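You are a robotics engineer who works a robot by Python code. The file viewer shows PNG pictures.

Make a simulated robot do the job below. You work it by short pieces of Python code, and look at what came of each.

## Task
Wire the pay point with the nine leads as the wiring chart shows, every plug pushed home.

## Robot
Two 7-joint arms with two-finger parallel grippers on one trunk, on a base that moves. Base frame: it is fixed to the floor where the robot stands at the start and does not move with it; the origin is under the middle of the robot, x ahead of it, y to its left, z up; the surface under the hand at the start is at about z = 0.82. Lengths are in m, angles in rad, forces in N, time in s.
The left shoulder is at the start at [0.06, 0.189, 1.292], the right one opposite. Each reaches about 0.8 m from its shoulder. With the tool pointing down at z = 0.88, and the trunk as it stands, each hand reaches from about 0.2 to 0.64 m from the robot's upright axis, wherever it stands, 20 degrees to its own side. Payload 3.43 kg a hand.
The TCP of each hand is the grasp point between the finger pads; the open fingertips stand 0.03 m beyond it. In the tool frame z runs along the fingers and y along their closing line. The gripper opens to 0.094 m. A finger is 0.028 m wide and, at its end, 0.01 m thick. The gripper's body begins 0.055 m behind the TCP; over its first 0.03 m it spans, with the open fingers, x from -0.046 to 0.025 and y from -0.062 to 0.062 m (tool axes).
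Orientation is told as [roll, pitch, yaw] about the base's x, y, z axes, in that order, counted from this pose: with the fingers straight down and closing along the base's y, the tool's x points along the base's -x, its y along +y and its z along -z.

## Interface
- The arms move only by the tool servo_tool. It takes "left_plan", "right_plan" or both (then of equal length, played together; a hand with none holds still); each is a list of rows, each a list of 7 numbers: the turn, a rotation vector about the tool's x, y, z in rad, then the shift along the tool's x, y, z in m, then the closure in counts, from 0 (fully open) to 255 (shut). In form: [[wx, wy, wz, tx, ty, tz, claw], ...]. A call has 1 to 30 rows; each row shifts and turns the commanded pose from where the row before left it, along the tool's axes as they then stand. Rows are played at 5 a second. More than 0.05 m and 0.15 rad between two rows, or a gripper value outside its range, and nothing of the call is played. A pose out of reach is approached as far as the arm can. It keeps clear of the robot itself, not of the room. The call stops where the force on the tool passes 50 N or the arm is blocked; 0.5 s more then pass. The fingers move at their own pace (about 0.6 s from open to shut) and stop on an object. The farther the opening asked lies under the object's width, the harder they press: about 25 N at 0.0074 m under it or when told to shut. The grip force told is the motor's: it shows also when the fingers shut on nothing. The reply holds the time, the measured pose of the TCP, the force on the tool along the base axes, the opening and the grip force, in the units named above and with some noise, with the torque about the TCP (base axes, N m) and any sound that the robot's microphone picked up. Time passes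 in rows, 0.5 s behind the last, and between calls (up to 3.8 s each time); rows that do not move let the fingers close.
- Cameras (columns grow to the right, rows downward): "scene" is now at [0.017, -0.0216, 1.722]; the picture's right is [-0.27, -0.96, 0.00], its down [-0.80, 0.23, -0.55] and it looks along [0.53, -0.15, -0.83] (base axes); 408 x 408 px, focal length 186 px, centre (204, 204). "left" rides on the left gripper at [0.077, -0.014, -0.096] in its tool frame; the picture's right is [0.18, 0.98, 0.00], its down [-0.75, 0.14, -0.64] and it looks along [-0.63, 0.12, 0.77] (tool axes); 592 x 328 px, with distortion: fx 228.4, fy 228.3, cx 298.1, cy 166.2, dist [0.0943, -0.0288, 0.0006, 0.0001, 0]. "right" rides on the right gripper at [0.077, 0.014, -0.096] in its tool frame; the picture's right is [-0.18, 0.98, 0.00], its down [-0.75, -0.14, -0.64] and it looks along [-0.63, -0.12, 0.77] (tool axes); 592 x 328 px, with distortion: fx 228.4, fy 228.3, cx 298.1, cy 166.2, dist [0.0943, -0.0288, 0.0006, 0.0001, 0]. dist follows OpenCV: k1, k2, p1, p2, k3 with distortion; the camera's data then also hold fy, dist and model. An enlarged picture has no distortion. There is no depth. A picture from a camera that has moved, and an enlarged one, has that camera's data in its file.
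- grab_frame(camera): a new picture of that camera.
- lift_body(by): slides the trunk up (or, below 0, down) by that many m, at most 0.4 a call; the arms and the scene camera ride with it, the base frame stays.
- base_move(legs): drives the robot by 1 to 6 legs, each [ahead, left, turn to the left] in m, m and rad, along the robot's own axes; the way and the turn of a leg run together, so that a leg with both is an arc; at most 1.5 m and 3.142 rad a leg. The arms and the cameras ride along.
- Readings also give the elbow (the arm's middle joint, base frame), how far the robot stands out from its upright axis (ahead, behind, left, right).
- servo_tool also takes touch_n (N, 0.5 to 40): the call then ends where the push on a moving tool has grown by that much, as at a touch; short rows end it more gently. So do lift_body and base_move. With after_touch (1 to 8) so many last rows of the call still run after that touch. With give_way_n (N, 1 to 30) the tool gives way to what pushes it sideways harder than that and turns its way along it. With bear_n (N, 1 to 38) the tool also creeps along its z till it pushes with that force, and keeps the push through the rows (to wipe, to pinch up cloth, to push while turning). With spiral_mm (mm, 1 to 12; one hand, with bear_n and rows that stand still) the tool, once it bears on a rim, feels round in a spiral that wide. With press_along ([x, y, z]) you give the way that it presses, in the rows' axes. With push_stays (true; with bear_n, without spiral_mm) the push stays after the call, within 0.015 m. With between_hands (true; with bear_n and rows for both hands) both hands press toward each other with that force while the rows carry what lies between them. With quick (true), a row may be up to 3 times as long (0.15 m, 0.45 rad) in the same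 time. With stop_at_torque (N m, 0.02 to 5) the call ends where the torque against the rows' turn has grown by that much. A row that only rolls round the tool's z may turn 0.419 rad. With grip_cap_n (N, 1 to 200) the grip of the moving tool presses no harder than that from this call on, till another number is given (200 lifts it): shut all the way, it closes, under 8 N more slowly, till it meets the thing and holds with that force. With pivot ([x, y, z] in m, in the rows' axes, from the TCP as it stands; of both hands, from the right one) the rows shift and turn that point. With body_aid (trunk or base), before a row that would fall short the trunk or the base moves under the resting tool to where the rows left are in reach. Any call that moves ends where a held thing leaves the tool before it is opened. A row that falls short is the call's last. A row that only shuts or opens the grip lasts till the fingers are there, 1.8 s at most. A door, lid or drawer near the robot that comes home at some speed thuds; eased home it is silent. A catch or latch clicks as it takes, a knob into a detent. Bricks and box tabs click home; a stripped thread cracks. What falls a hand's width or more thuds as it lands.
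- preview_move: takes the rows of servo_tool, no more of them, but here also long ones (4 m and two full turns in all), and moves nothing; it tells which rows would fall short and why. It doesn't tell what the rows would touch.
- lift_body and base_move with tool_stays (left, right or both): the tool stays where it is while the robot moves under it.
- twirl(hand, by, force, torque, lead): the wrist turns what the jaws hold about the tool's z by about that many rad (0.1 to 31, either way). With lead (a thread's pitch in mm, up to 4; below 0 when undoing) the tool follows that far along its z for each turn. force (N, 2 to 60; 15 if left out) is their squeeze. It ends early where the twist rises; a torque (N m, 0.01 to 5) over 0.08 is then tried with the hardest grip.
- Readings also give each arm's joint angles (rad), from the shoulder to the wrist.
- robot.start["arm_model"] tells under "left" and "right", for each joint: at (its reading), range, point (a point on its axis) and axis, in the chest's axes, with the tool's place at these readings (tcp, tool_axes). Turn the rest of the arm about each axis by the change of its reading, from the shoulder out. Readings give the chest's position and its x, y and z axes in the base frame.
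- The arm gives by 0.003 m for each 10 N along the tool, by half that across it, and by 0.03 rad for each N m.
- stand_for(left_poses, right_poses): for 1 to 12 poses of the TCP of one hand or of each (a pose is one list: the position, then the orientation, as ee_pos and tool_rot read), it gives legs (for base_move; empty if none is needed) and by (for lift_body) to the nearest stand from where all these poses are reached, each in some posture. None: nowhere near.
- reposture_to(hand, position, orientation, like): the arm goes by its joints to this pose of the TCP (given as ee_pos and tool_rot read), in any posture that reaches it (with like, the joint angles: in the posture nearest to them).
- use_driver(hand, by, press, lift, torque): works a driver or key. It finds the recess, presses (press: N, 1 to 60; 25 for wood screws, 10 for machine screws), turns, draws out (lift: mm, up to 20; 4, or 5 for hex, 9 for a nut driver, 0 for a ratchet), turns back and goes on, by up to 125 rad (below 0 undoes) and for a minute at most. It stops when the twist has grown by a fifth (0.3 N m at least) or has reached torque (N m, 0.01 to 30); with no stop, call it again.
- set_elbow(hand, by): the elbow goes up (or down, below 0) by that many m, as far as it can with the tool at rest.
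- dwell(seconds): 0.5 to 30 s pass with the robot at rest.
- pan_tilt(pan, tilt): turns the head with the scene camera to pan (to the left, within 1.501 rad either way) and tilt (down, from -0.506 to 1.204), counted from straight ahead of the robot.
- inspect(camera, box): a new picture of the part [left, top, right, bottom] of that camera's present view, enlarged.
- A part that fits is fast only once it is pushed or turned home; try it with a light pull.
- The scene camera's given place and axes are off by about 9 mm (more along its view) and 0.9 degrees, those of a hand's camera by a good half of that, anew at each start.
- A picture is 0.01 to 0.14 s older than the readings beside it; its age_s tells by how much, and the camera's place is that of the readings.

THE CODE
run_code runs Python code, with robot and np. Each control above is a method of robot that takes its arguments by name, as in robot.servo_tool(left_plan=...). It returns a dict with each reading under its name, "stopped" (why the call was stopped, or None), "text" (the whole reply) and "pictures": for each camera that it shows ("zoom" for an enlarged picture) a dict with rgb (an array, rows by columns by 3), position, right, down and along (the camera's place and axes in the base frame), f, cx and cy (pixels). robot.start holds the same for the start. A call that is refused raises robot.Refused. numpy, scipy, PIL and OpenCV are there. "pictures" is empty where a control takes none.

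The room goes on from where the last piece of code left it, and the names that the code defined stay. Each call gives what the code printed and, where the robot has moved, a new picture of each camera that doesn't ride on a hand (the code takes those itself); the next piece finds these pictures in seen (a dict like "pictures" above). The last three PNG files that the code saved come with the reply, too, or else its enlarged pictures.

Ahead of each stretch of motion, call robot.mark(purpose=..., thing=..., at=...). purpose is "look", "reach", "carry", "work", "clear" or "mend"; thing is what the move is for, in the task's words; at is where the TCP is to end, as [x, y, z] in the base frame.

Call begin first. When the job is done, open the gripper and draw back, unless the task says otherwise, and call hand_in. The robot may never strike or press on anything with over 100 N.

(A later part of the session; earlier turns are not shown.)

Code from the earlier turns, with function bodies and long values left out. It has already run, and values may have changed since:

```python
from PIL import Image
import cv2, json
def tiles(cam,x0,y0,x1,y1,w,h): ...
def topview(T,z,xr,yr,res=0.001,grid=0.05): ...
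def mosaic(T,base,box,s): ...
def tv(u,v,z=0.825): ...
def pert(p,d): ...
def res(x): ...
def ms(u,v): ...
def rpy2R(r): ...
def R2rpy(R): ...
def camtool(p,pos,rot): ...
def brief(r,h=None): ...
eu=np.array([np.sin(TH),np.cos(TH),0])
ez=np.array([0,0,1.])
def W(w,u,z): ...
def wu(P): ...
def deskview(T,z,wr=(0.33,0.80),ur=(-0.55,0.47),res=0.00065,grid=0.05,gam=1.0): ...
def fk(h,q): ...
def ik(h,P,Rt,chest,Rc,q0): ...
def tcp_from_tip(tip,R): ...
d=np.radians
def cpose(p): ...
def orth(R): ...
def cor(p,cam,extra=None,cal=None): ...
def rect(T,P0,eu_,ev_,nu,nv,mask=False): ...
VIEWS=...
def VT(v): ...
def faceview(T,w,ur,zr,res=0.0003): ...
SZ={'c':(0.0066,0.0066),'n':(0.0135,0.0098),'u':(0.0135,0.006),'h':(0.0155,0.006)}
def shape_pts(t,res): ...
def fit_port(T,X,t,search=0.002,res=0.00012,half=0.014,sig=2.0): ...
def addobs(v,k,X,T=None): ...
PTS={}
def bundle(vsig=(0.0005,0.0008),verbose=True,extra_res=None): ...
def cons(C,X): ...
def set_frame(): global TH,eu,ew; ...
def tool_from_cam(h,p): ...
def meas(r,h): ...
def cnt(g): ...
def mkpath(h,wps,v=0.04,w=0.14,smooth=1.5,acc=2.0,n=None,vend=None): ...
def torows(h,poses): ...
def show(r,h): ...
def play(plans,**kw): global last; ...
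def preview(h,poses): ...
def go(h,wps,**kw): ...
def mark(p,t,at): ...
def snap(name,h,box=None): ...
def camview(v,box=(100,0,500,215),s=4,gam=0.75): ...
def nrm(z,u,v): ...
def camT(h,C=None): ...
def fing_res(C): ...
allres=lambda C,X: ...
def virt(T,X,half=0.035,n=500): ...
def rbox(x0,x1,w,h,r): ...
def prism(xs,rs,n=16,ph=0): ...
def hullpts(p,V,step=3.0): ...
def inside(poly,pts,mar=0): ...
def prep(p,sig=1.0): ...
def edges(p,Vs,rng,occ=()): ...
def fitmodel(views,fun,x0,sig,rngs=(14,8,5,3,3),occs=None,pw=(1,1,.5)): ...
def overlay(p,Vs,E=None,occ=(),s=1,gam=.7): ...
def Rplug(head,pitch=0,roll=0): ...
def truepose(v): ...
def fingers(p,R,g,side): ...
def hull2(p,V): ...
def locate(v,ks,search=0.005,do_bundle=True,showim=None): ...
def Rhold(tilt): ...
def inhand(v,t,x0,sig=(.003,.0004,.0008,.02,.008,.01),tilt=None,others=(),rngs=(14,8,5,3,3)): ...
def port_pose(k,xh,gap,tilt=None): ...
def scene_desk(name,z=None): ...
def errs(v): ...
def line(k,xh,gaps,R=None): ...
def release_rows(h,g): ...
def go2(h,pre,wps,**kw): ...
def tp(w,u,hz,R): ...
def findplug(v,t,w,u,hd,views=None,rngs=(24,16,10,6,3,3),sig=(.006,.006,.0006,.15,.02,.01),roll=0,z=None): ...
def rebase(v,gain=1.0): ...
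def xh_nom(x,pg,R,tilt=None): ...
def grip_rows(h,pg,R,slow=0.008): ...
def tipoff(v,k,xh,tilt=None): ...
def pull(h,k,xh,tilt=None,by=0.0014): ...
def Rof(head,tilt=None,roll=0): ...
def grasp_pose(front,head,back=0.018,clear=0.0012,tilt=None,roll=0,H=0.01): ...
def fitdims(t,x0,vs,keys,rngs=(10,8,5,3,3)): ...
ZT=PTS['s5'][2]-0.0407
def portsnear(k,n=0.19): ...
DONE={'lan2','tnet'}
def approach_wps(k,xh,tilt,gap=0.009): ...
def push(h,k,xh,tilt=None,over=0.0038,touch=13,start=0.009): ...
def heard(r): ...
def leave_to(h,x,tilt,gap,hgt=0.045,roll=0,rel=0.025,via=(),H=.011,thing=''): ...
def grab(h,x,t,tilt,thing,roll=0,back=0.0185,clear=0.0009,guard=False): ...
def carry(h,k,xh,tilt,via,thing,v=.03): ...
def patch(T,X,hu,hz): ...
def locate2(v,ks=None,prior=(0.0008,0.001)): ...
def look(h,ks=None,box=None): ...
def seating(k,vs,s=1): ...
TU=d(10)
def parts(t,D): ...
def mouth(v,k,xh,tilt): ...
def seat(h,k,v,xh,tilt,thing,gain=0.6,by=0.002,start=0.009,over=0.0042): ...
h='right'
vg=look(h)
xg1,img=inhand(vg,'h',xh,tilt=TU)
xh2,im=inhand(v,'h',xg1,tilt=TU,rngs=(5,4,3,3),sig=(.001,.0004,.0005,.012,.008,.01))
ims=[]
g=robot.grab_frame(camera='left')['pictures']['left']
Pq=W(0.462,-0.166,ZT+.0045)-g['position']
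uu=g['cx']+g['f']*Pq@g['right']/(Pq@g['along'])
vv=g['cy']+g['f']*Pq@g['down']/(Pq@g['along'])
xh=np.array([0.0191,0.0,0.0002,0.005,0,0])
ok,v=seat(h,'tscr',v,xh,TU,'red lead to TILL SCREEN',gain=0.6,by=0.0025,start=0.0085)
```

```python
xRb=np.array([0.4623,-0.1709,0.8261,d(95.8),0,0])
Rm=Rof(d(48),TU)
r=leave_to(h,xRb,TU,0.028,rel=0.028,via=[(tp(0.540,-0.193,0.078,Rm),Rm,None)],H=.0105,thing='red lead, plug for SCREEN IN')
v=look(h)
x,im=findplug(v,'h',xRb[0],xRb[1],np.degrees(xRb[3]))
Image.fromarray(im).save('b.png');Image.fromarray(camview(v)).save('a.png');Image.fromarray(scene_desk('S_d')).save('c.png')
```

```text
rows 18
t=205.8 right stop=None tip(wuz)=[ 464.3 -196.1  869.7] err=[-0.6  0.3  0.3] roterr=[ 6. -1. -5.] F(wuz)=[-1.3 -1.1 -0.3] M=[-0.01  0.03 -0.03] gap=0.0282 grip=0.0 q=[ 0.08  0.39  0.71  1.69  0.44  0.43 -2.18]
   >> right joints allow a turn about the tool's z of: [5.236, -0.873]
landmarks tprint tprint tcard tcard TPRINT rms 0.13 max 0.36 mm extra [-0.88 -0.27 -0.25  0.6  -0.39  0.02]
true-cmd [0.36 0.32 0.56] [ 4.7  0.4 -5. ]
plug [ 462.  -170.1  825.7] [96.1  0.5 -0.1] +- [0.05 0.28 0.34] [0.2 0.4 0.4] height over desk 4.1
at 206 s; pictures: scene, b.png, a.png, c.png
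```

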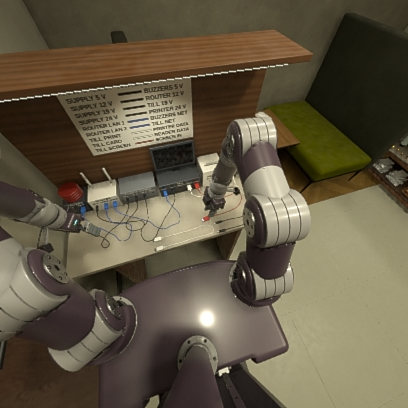

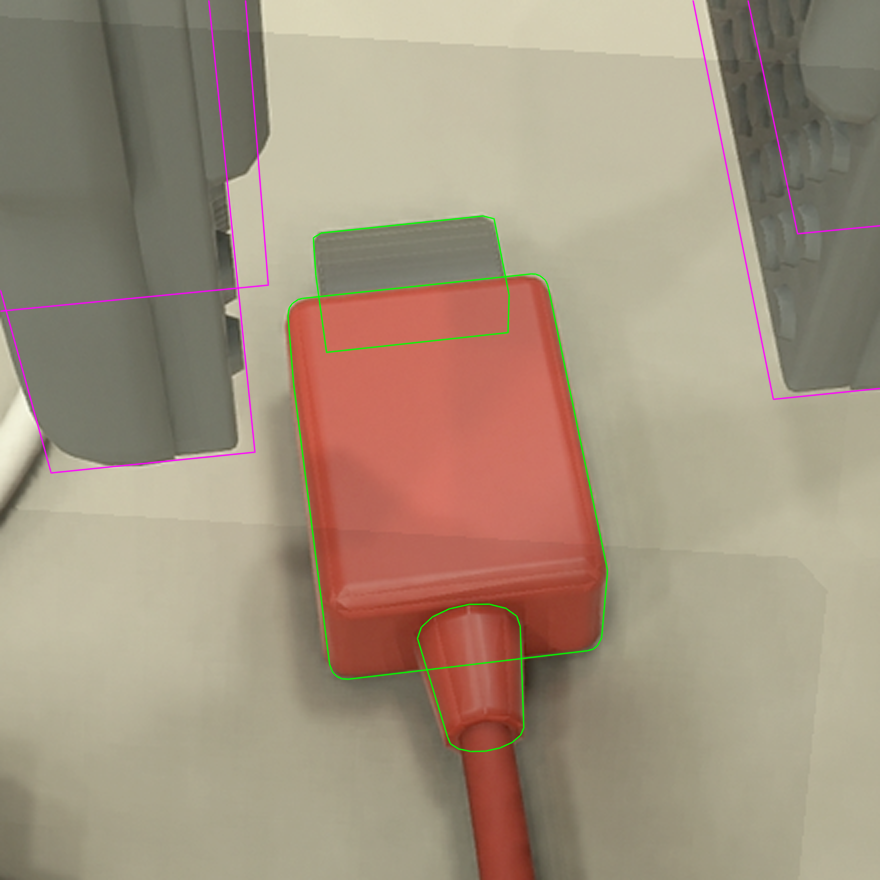

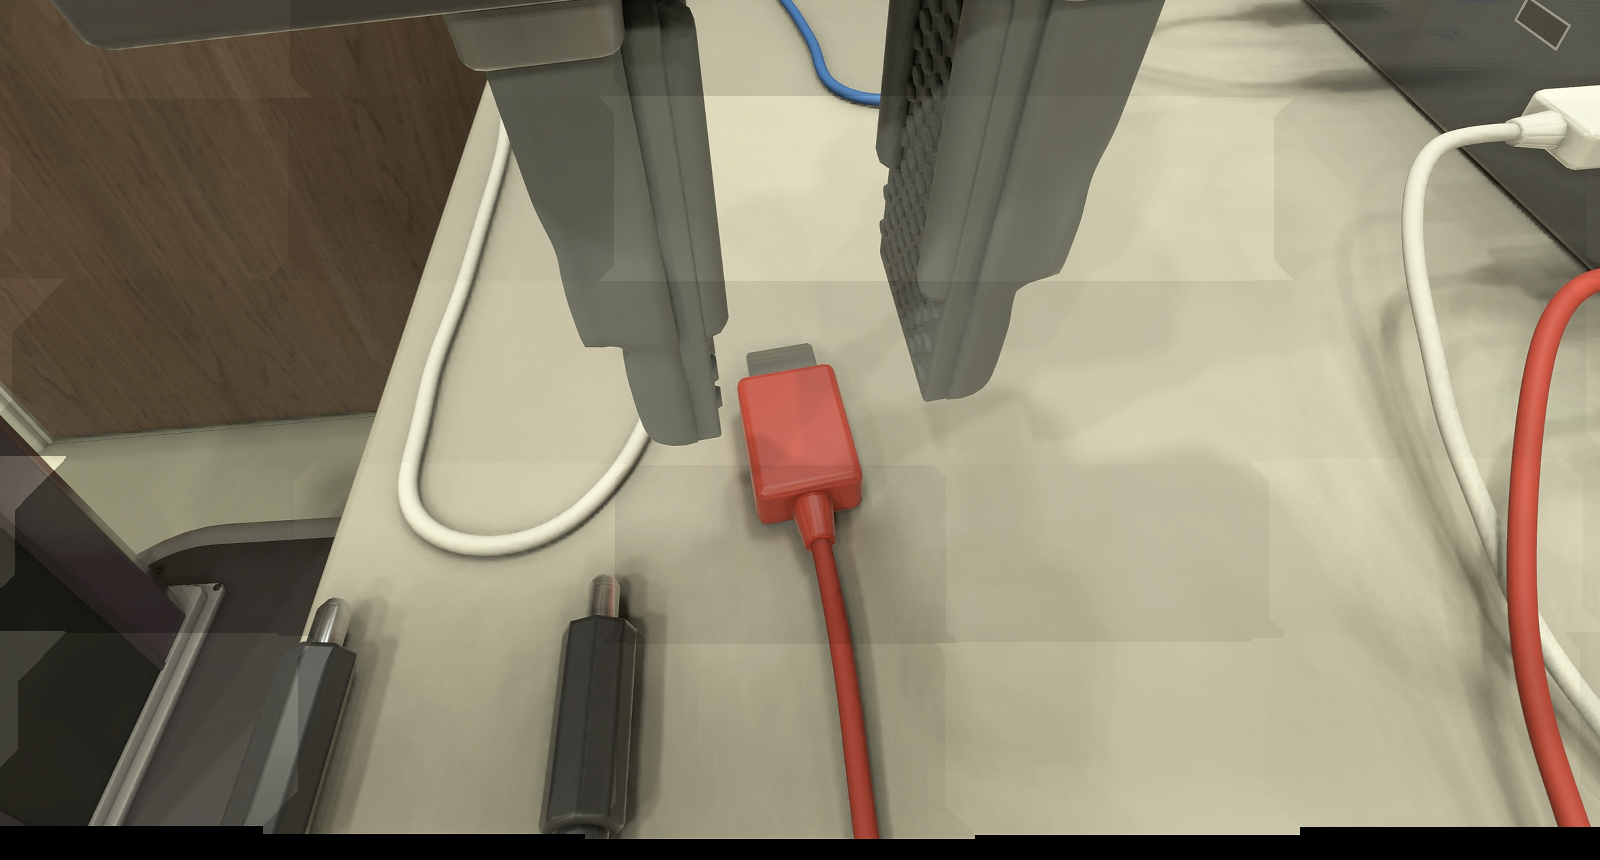

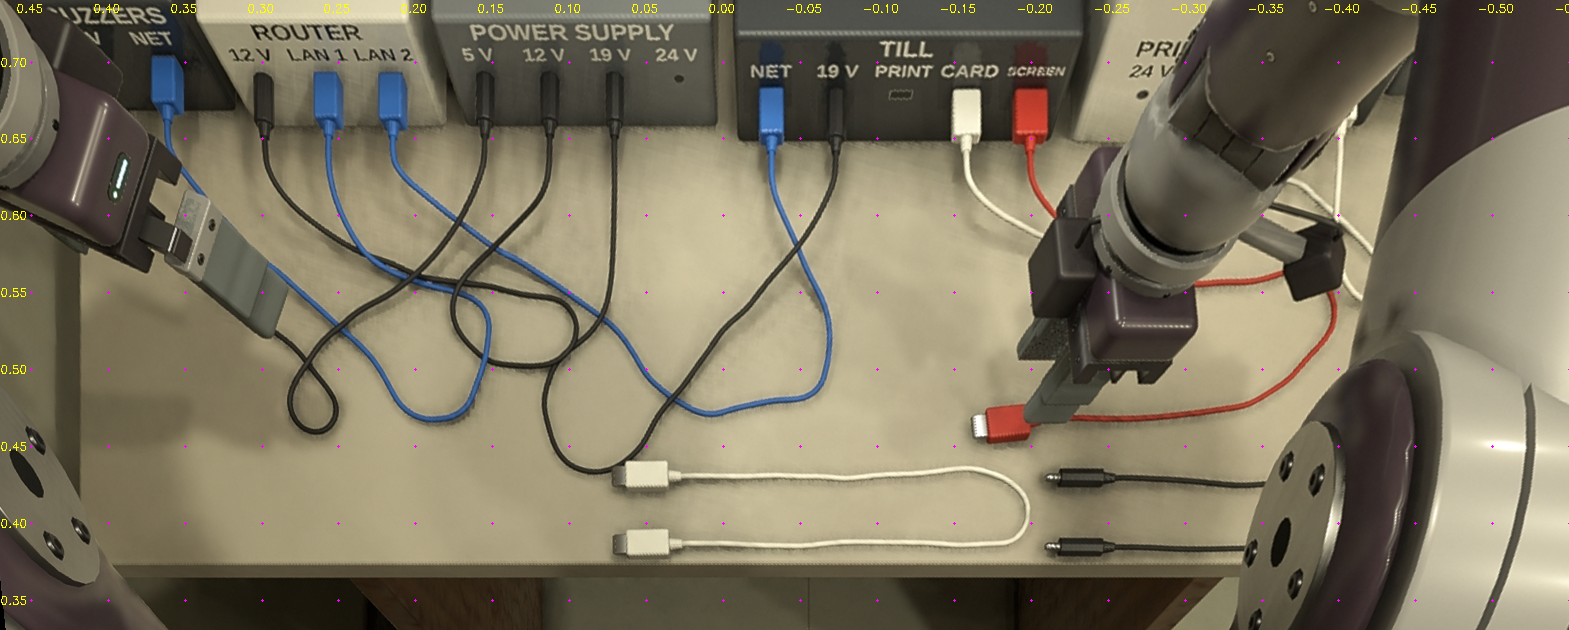

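```python
sv=[a for a in VIEWS if VIEWS[a][0]=='scene'];print(sv)
ims=[]
for a in sv[:2]+sv[-6:-4]:
    try:
        q=virt(VT(a),W(0.70,-0.42,ZT+.08),.16,400);ims.append(overlay(q,[],s=1))
    except Exception as e: print(a,e)
Image.fromarray(np.hstack(ims)).save('a.png')
ims=[]
for a in('R46','R47','R52'):
    ims.append(camview(a,(0,0,592,328),1.5))
Image.fromarray(np.vstack(ims)).save('b.png')
```

```text
['S0', 'S1', 'S2', 'S5', 'S8', 'S10', 'S14', 'S19', 'S20', 'S25', 'S28', 'S30', 'S32', 'S33', 'S37', 'S38', 'S39', 'S40', 'S42', 'S43', 'S45', 'S47', 'S48', 'a.png', 'S_a', 'S_b', 'S_c', 'S_d']
at 206 s; pictures: a.png, b.png
```

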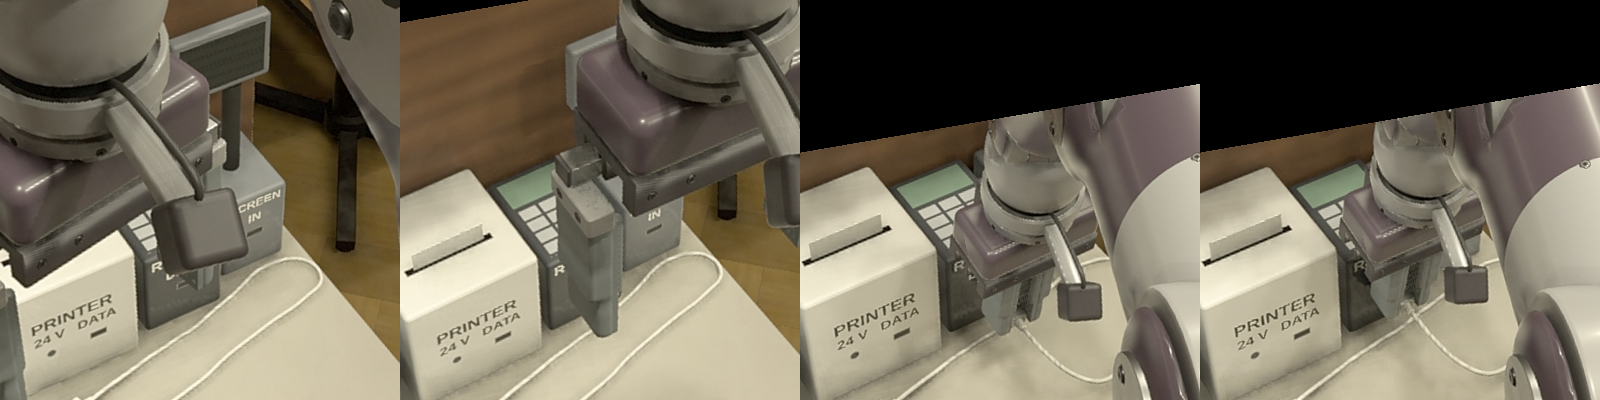

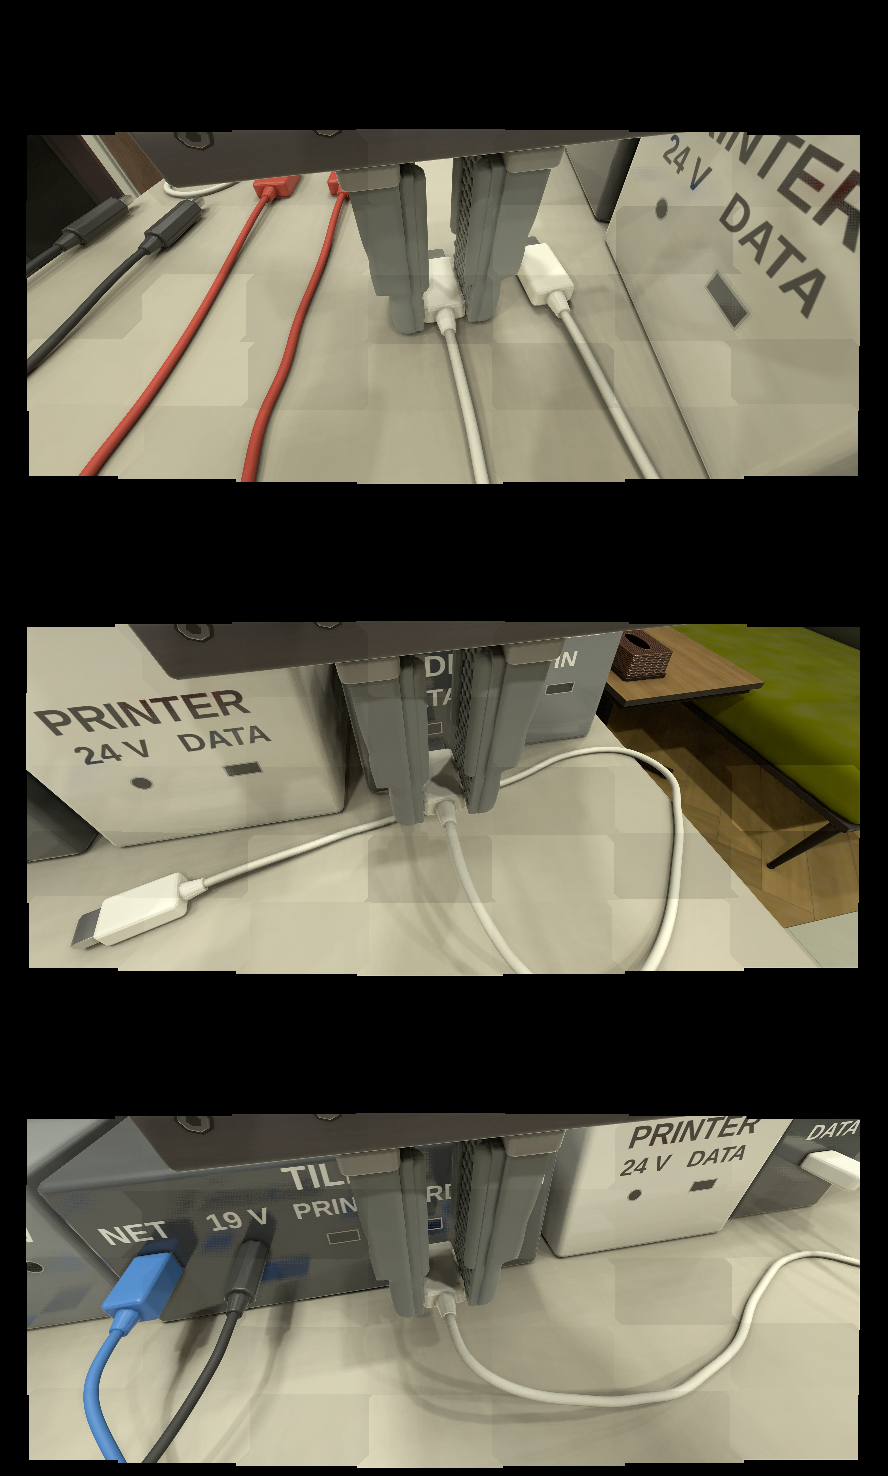

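```python
ims=[]
for a in sv:
    try:
        q=virt(VT(a),W(0.71,-0.46,ZT+.14),.12,260);im=overlay(q,[],s=1).copy();cv2.putText(im,a,(4,16),0,.6,(255,255,0),2);ims.append(im)
    except Exception as e: print(a,e)
while len(ims)%6: ims.append(np.zeros_like(ims[0]))
Image.fromarray(np.vstack([np.hstack(ims[i:i+6]) for i in range(0,len(ims),6)])).save('a.png')
```

```text
at 206 s; pictures: a.png
```

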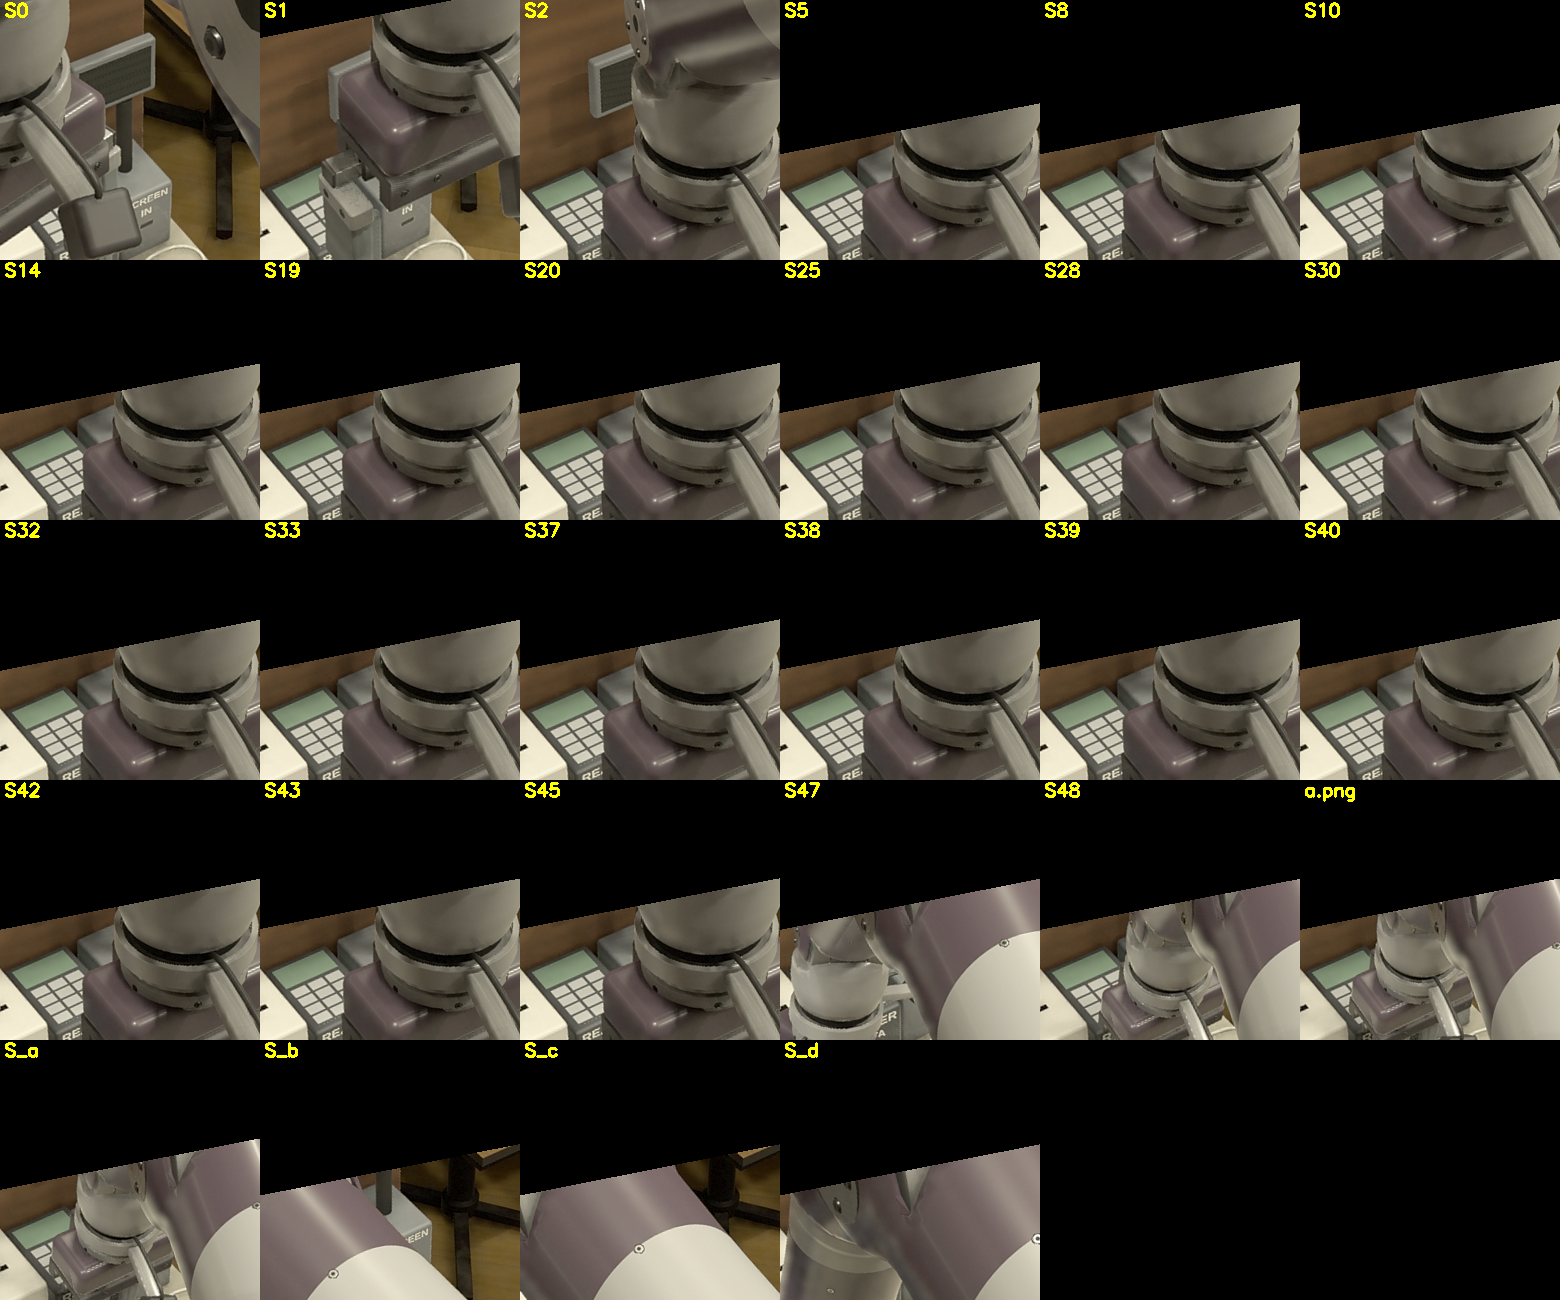

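```python
a_=deskview(VT('S0'),ZT+.08,(0.65,0.80),(-0.52,-0.38),0.0003,0.02)
b_=deskview(VT('S_b'),ZT+.08,(0.65,0.80),(-0.52,-0.38),0.0003,0.02)
Image.fromarray(np.hstack([a_,b_])).save('a.png')
# vertical plane views at w=0.72
def wall(T,w,ur=(-0.56,-0.36),zr=(0.0,0.28),res=0.0004):
    im=rect(T,W(w,ur[1],ZT+zr[1]),-res*eu,-res*ez,int((ur[1]-ur[0])/res),int((zr[1]-zr[0])/res)).copy()
    for y in np.arange(ur[0],ur[1],0.02):
        uu=int((ur[1]-y)/res);cv2.putText(im,'%.2f'%y,(uu-18,12),0,0.38,(255,255,0),1)
        for z in np.arange(zr[0],zr[1],0.02):
            vv=int((zr[1]-z)/res);cv2.circle(im,(uu,vv),1,(255,0,255),-1);cv2.putText(im,'%.2f'%z,(0,vv+4),0,0.38,(255,255,0),1)
    return im
Image.fromarray(np.hstack([wall(VT(a),0.715) for a in('S0','S1','S2')])).save('b.png')
```

```text
at 206 s; pictures: a.png, b.png
```

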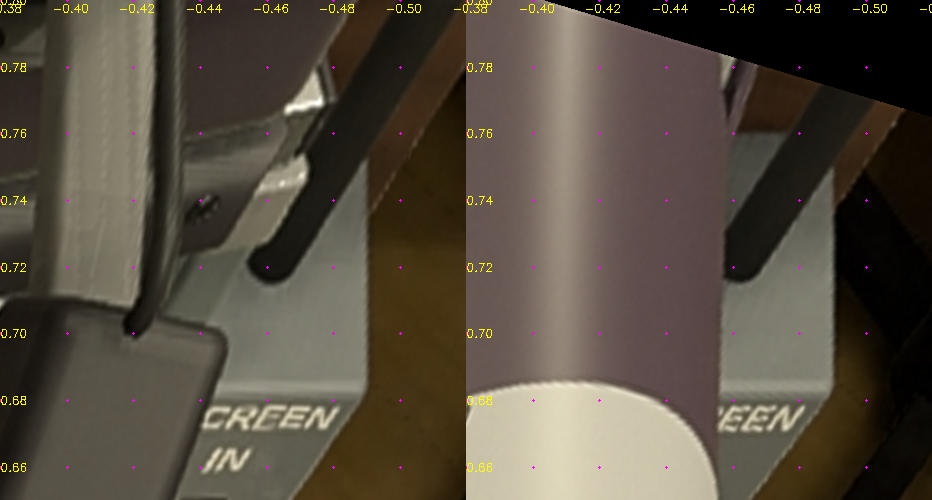

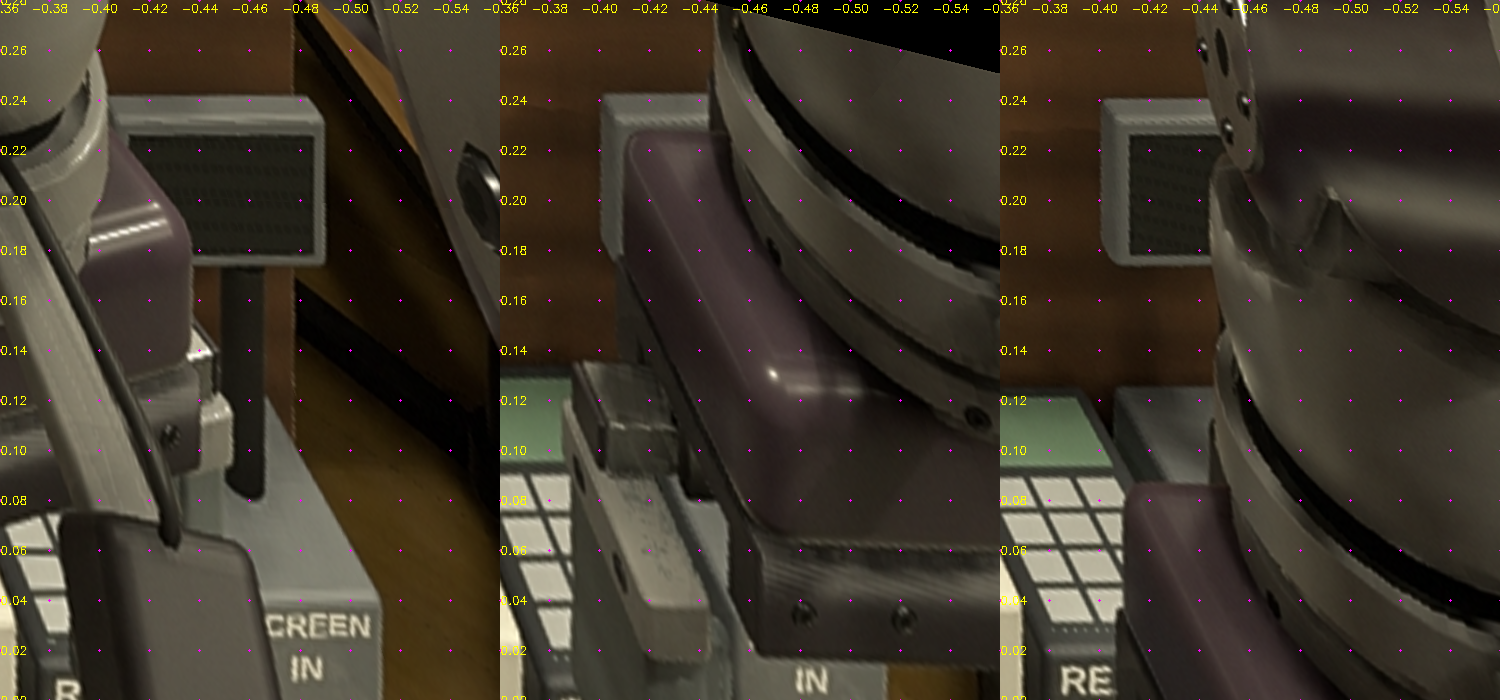

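```python
rebase(v,0.5)
pg,Rg,xh=grab(h,x,'h',TU,'red lead, plug for SCREEN IN')
vg=look(h);xg1,img=inhand(vg,'h',xh,tilt=TU);print(xh*1000)
xh=np.r_[xg1[0],0,xg1[2],xg1[3]/2,0,0] if abs(xg1[2]-0.0003)<0.001 and abs(xg1[3])<0.025 else np.array([.019,0,.0003,0,0,0])
R1,R2,R3,R4=Rof(d(90),TU),Rof(d(52),TU),Rof(d(12),TU),Rof(0,TU)
via=[(tp(0.470,-0.188,0.030,R1),R1,None,0.025),(tp(0.545,-0.225,0.085,R2),R2,None),(tp(0.595,-0.33,0.112,R3),R3,None),(tp(0.618,-0.44,0.088,R4),R4,None)]
P,Rp=port_pose('scr',xh,0.009,TU)
preview(h,mkpath(h,via+[(P,Rp,None)],v=.05))
r=carry(h,'scr',xh,TU,via,'red lead to SCREEN IN',v=.035)
v=look(h)
xh2,im=inhand(v,'h',xh,tilt=TU,rngs=(5,4,3,3),sig=(.001,.0004,.0005,.012,.008,.01));e=tipoff(v,'scr',xh2,TU)
Image.fromarray(np.hstack([img,im])).save('b.png');Image.fromarray(camview(v)).save('a.png');Image.fromarray(scene_desk('S_e')).save('c.png')
```

```text
true-cmd [0.36 0.32 0.56] [ 4.7  0.4 -5. ]
t=207.8 right stop=None tip(wuz)=[ 463.4 -188.5  823.4] err=[-0.5 -0.2 -1.6] roterr=[ 6.  2. -2.] F(wuz)=[ 0.3 -0.3  0.1] M=[ 0.02 -0.01 -0.03] gap=0.0190 grip=24.8 q=[ 0.06  0.49  0.78  1.6   0.53  0.36 -2.27]
   >> right joints allow a turn about the tool's z of: [5.585, -0.873]
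no landmarks
true-cmd [-1.83  1.13 -1.72] [ 5.2  3.4 -1. ]
inhand [19.14 -0.08  1.09  8.73 -3.36 -3.57] +- [0.39 0.1  0.36 6.7  3.03 6.96] front [ 460.1 -168.2  824.5]
[18.5         0.          0.76924847  0.          0.          0.        ]
preview: every row is in reach
t=212.3 right stop=None tip(wuz)=[ 641.9 -460.   861. ] err=[-0.3 -0.1 -0.1] roterr=[2. 5. 2.] F(wuz)=[-0.2  0.2  0.2] M=[0.03 0.02 0.03] gap=0.0191 grip=24.6 q=[ 0.47  1.12  0.18  0.93  0.13  0.76 -0.59]
   >> right joints allow a turn about the tool's z of: [3.491, -2.269]
landmarks rdata rdata rms 0.01 max 0.02 mm extra [-0.37  1.2   0.28 -0.25 -0.11  0.15]
true-cmd [ 0.32 -0.85  0.02] [0.9 2.5 2.4]
inhand [19.37 -0.07  0.96  7.4   3.61 -1.46] +- [0.31 0.09 0.29 5.73 3.09 6.68] front [ 662.  -460.8  862.1]
plug tip - port (mm) [-8.52 -0.79 -0.21] angles [-0.03  0.32  0.34]
at 212 s; pictures: scene, b.png, a.png, c.png
```

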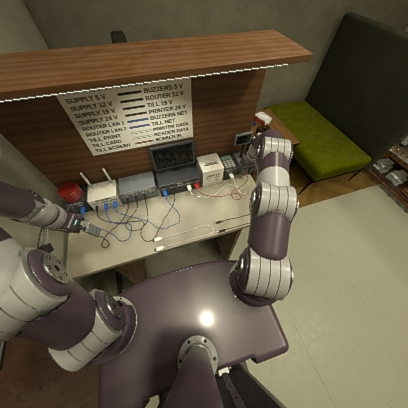

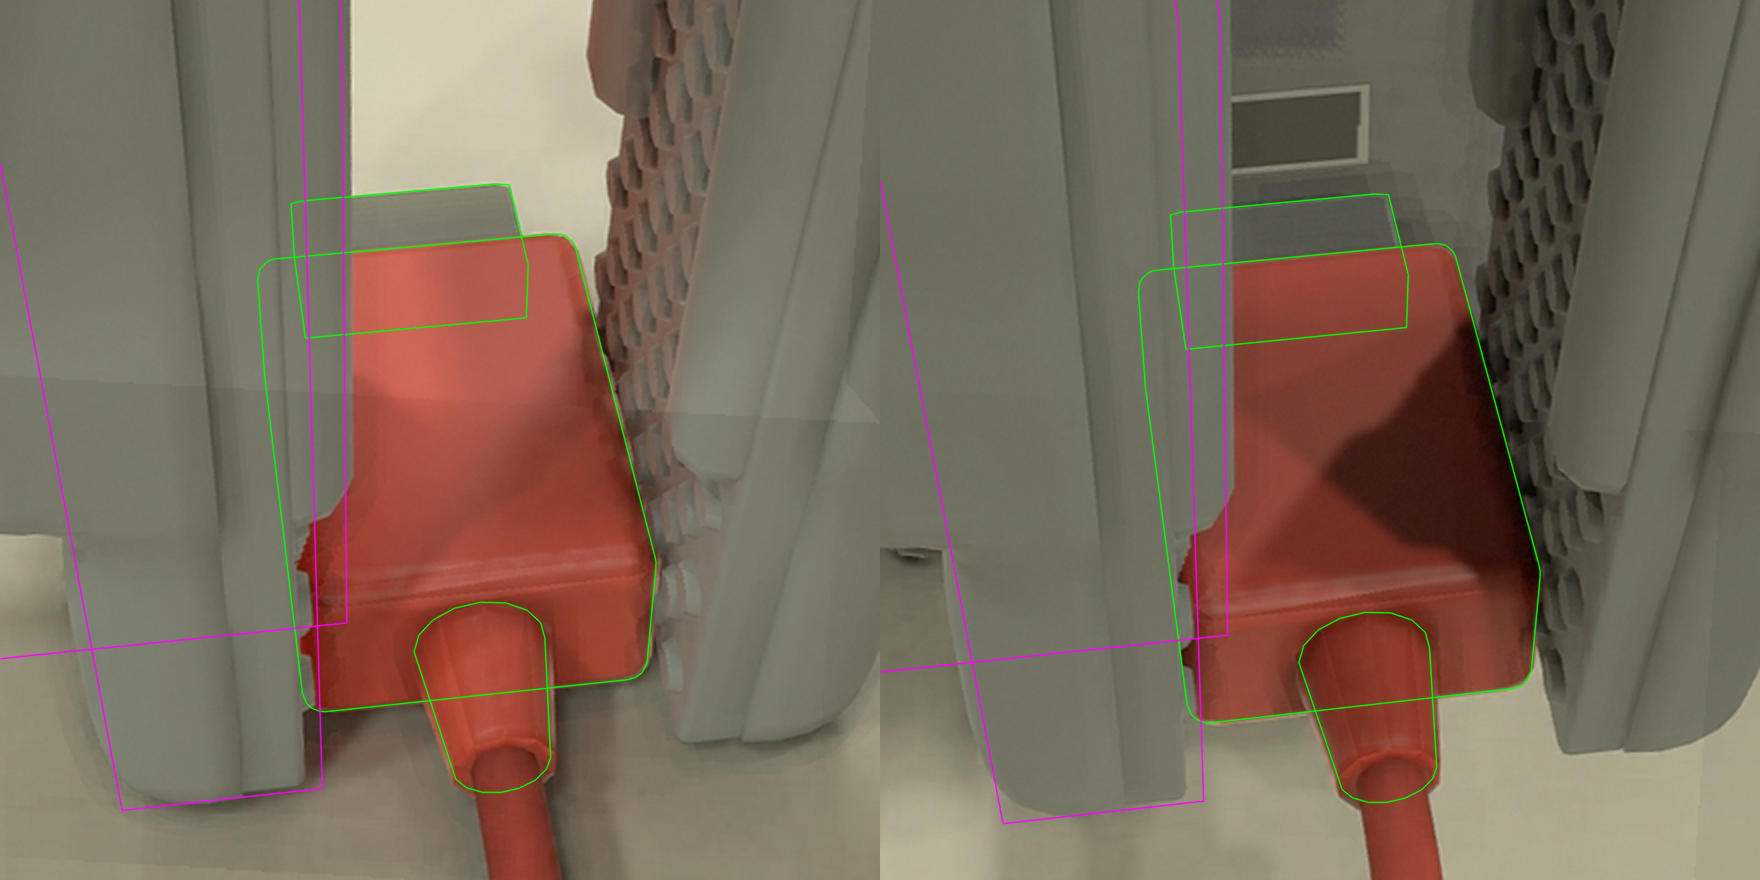

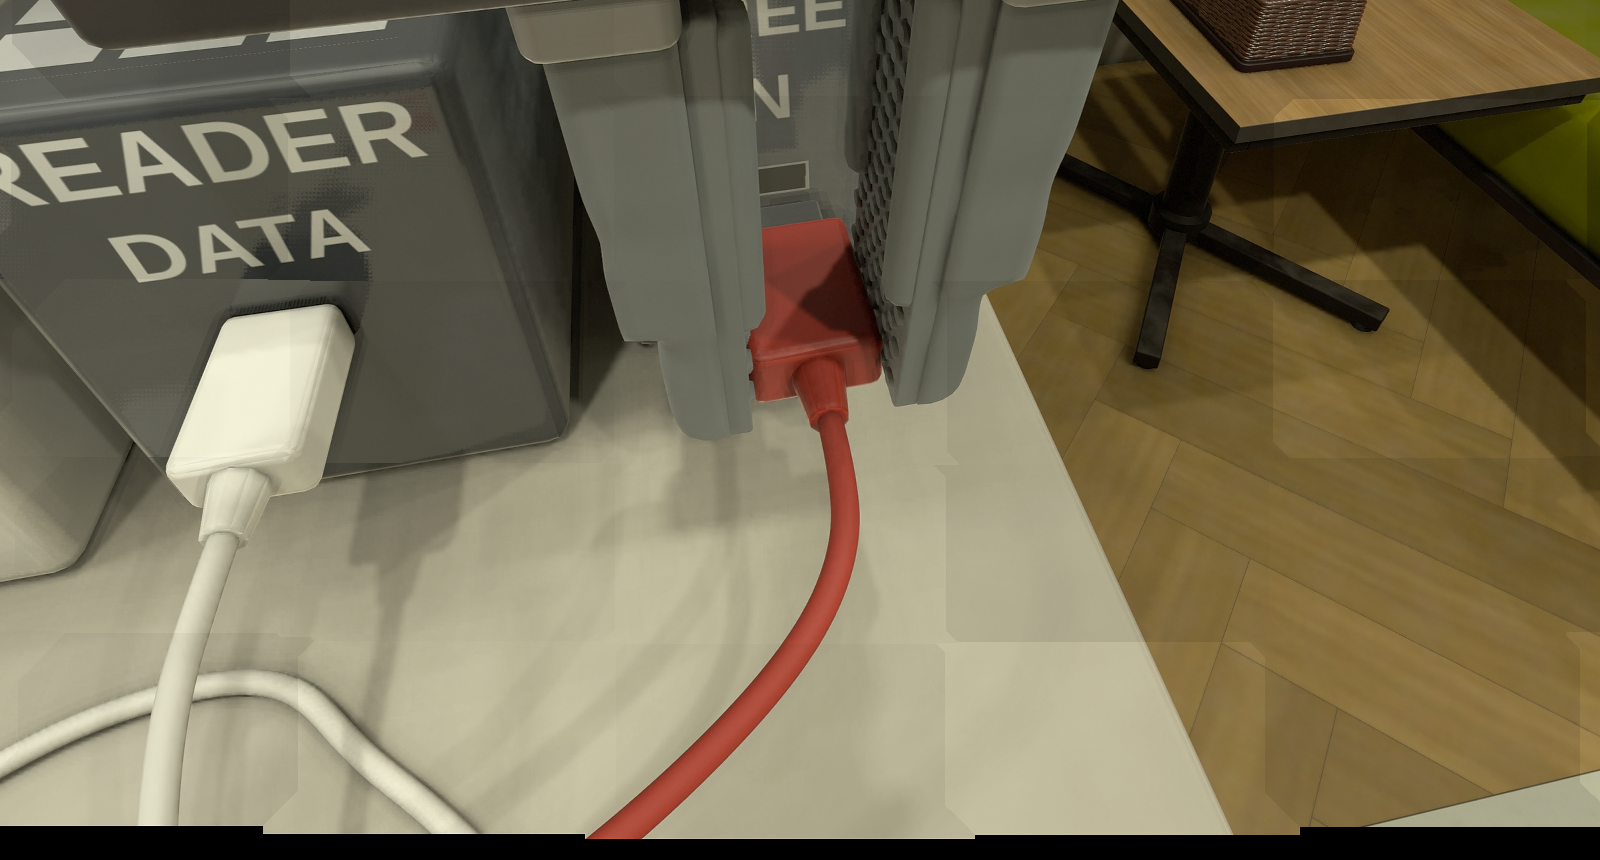

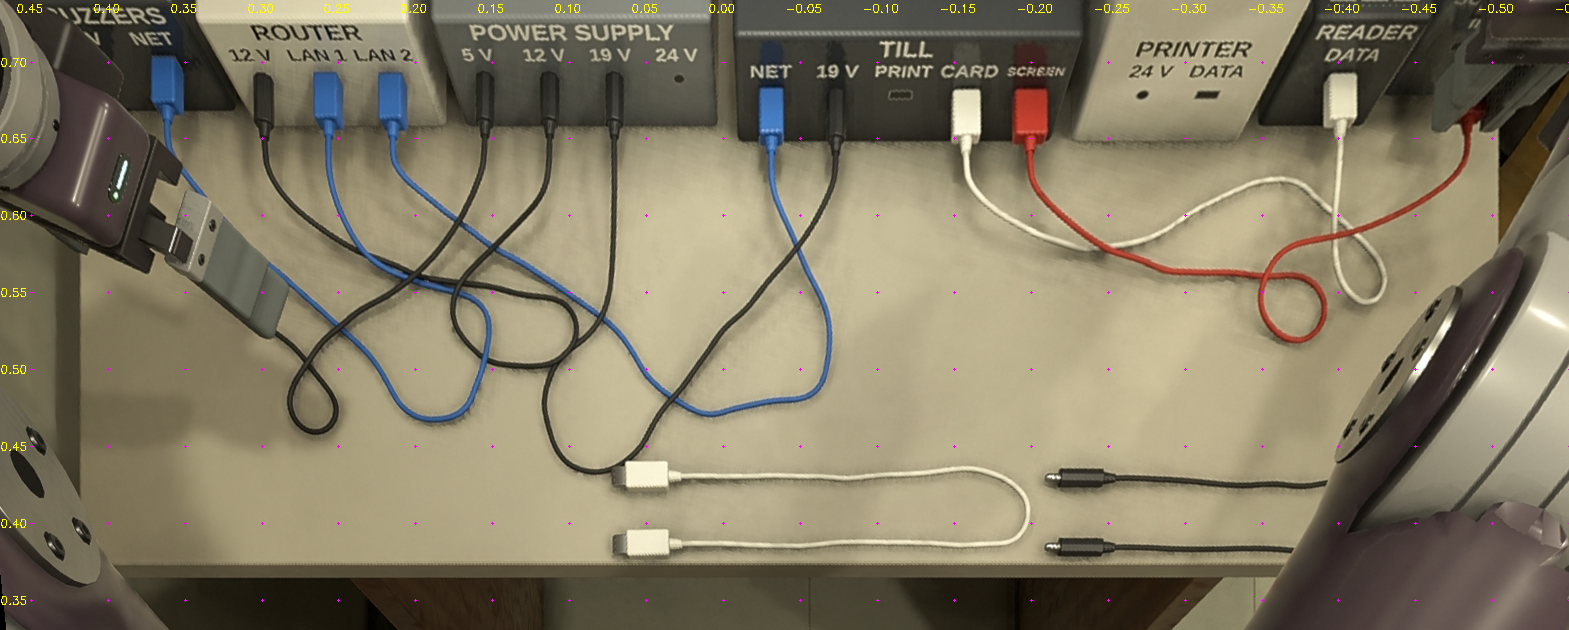

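```python
Image.fromarray(mouth(v,'scr',xh2,TU)).save('a.png');print(wu(PTS['scr'])*1000)
ims=[]
for a in('R47','R48','R49'):
    p_,R_=truepose(a);q=virt(VT(a),PTS['scr'],.014,400);ims.append(overlay(q,[PTS['scr']+rbox(0,1e-5,*SZ['h'],0)@Rplug(0).T],s=1.3))
Image.fromarray(np.hstack(ims)).save('b.png')
```

```text
[ 679.19162402 -459.94599646  862.24548338]
at 212 s; pictures: a.png, b.png
```

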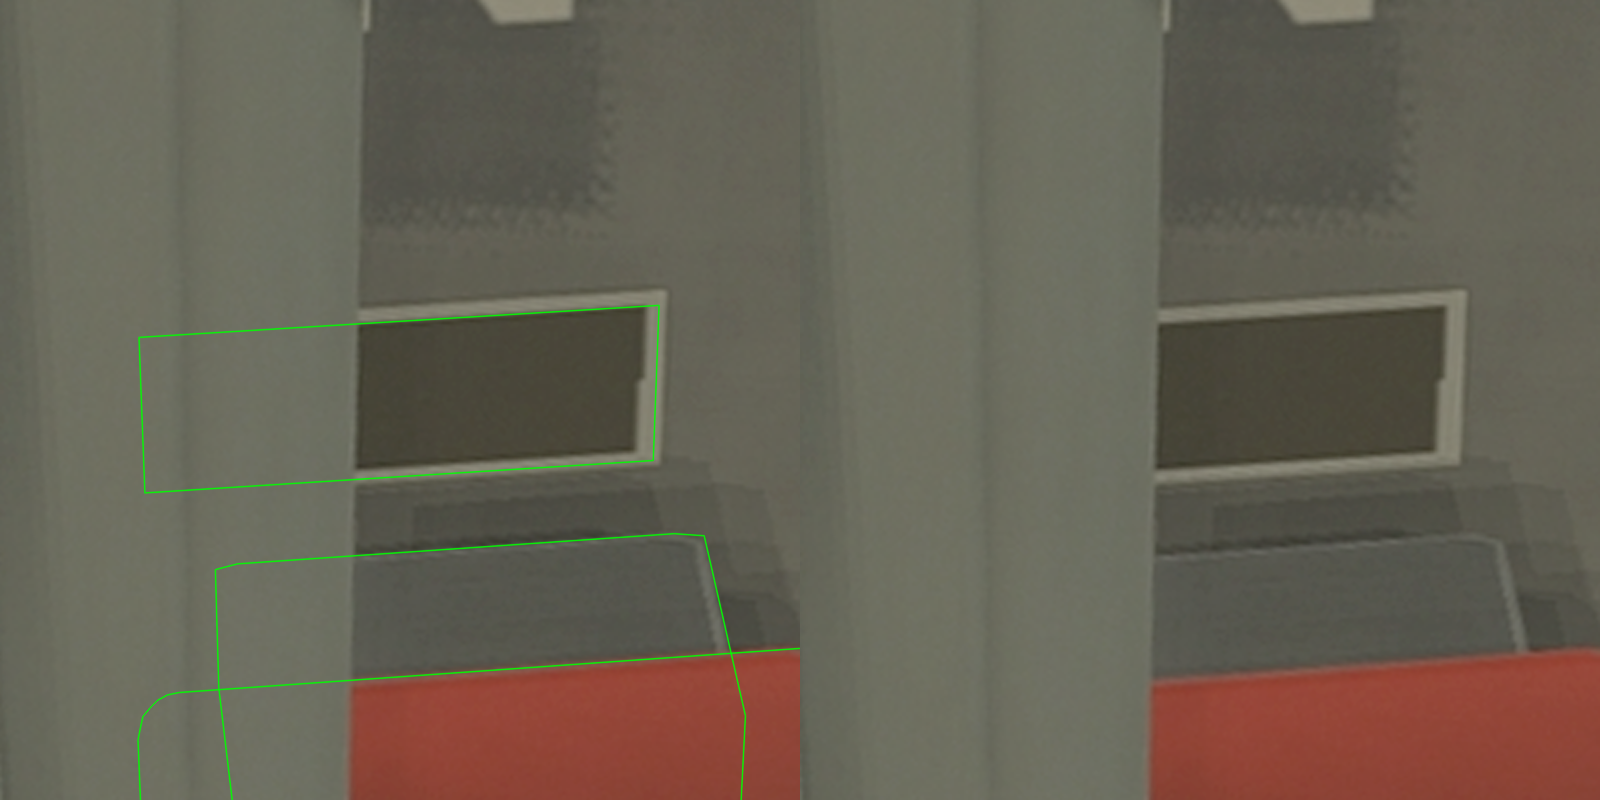

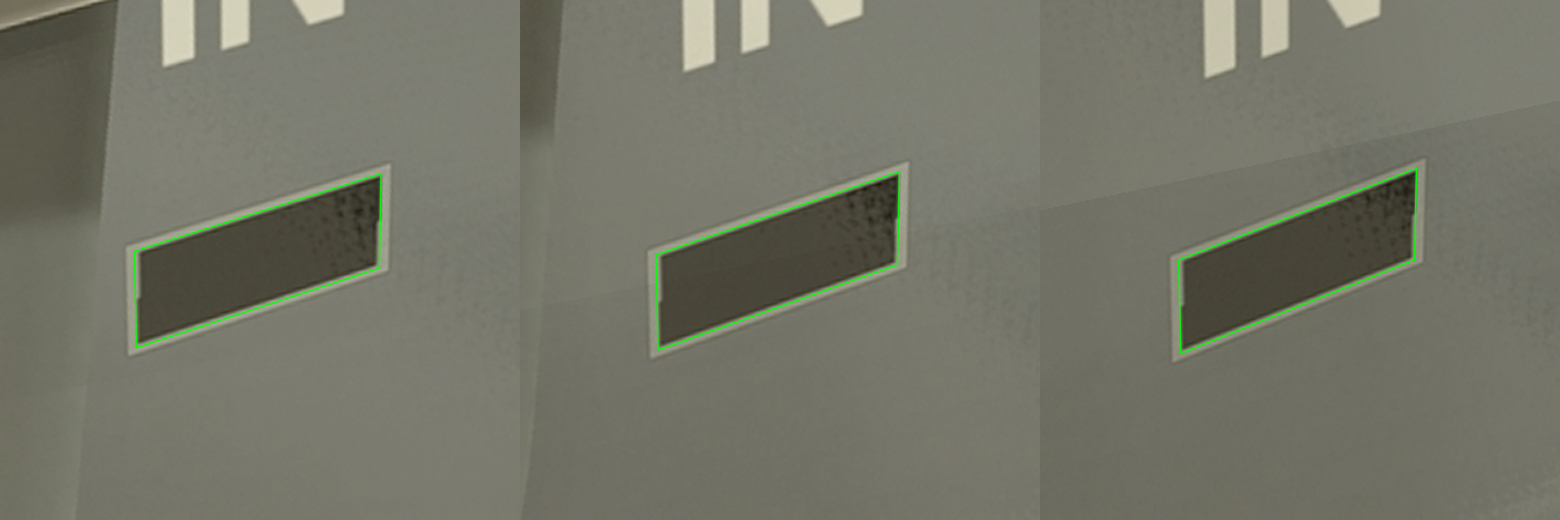

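```python
xh=np.array([0.0193,-0.0003,0.0009,0.004,0,0])
ok,v=seat(h,'scr',v,xh,TU,'red lead to SCREEN IN',gain=0.7,by=0.002,start=0.009)
print(ok,DONE)
```

```text
true-cmd [ 0.32 -0.85  0.02] [0.9 2.5 2.4]
t=215.1 right stop=None tip(wuz)=[ 660.6 -459.5  860.3] err=[-3.   0.2 -1. ] roterr=[ 1.  2. -8.] F(wuz)=[-9.5  0.6  1.5] M=[ 0.01  0.21 -0.01] gap=0.0191 grip=25.4 q=[ 0.45  1.22  0.12  0.81  0.11  0.84 -0.54]
   >> right joints allow a turn about the tool's z of: [3.491, -2.443] | heard: snap
landmarks rdata rdata rms 0.04 max 0.06 mm extra [-0.31  1.68  0.19 -0.3  -0.05  0.19]
true-cmd [-2.31  0.26 -1.03] [ 1.3  5.1 -6. ]
plug tip - port (mm) [ 9.99  0.1  -1.2 ] angles [ 0.07  0.29 -0.35]
t=215.7 right stop=None tip(wuz)=[ 660.5 -459.5  860. ] err=[ 2.4  0.2 -1.3] roterr=[-1. -6. -6.] F(wuz)=[ 3.7  0.4 -2.9] M=[ 0.02 -0.05  0.01] gap=0.0191 grip=25.1 q=[ 0.45  1.19  0.14  0.84  0.12  0.81 -0.56]
   >> right joints allow a turn about the tool's z of: [3.491, -2.443]
mean force None
True {'lan2', 'b5', 's5', 's12', 'tcard', 'lan1', 'bnet', 'tnet', 's19', 'rdata', 't19', 'scr', 'r12', 'tscr'}
at 216 s; pictures: scene, a.png
```

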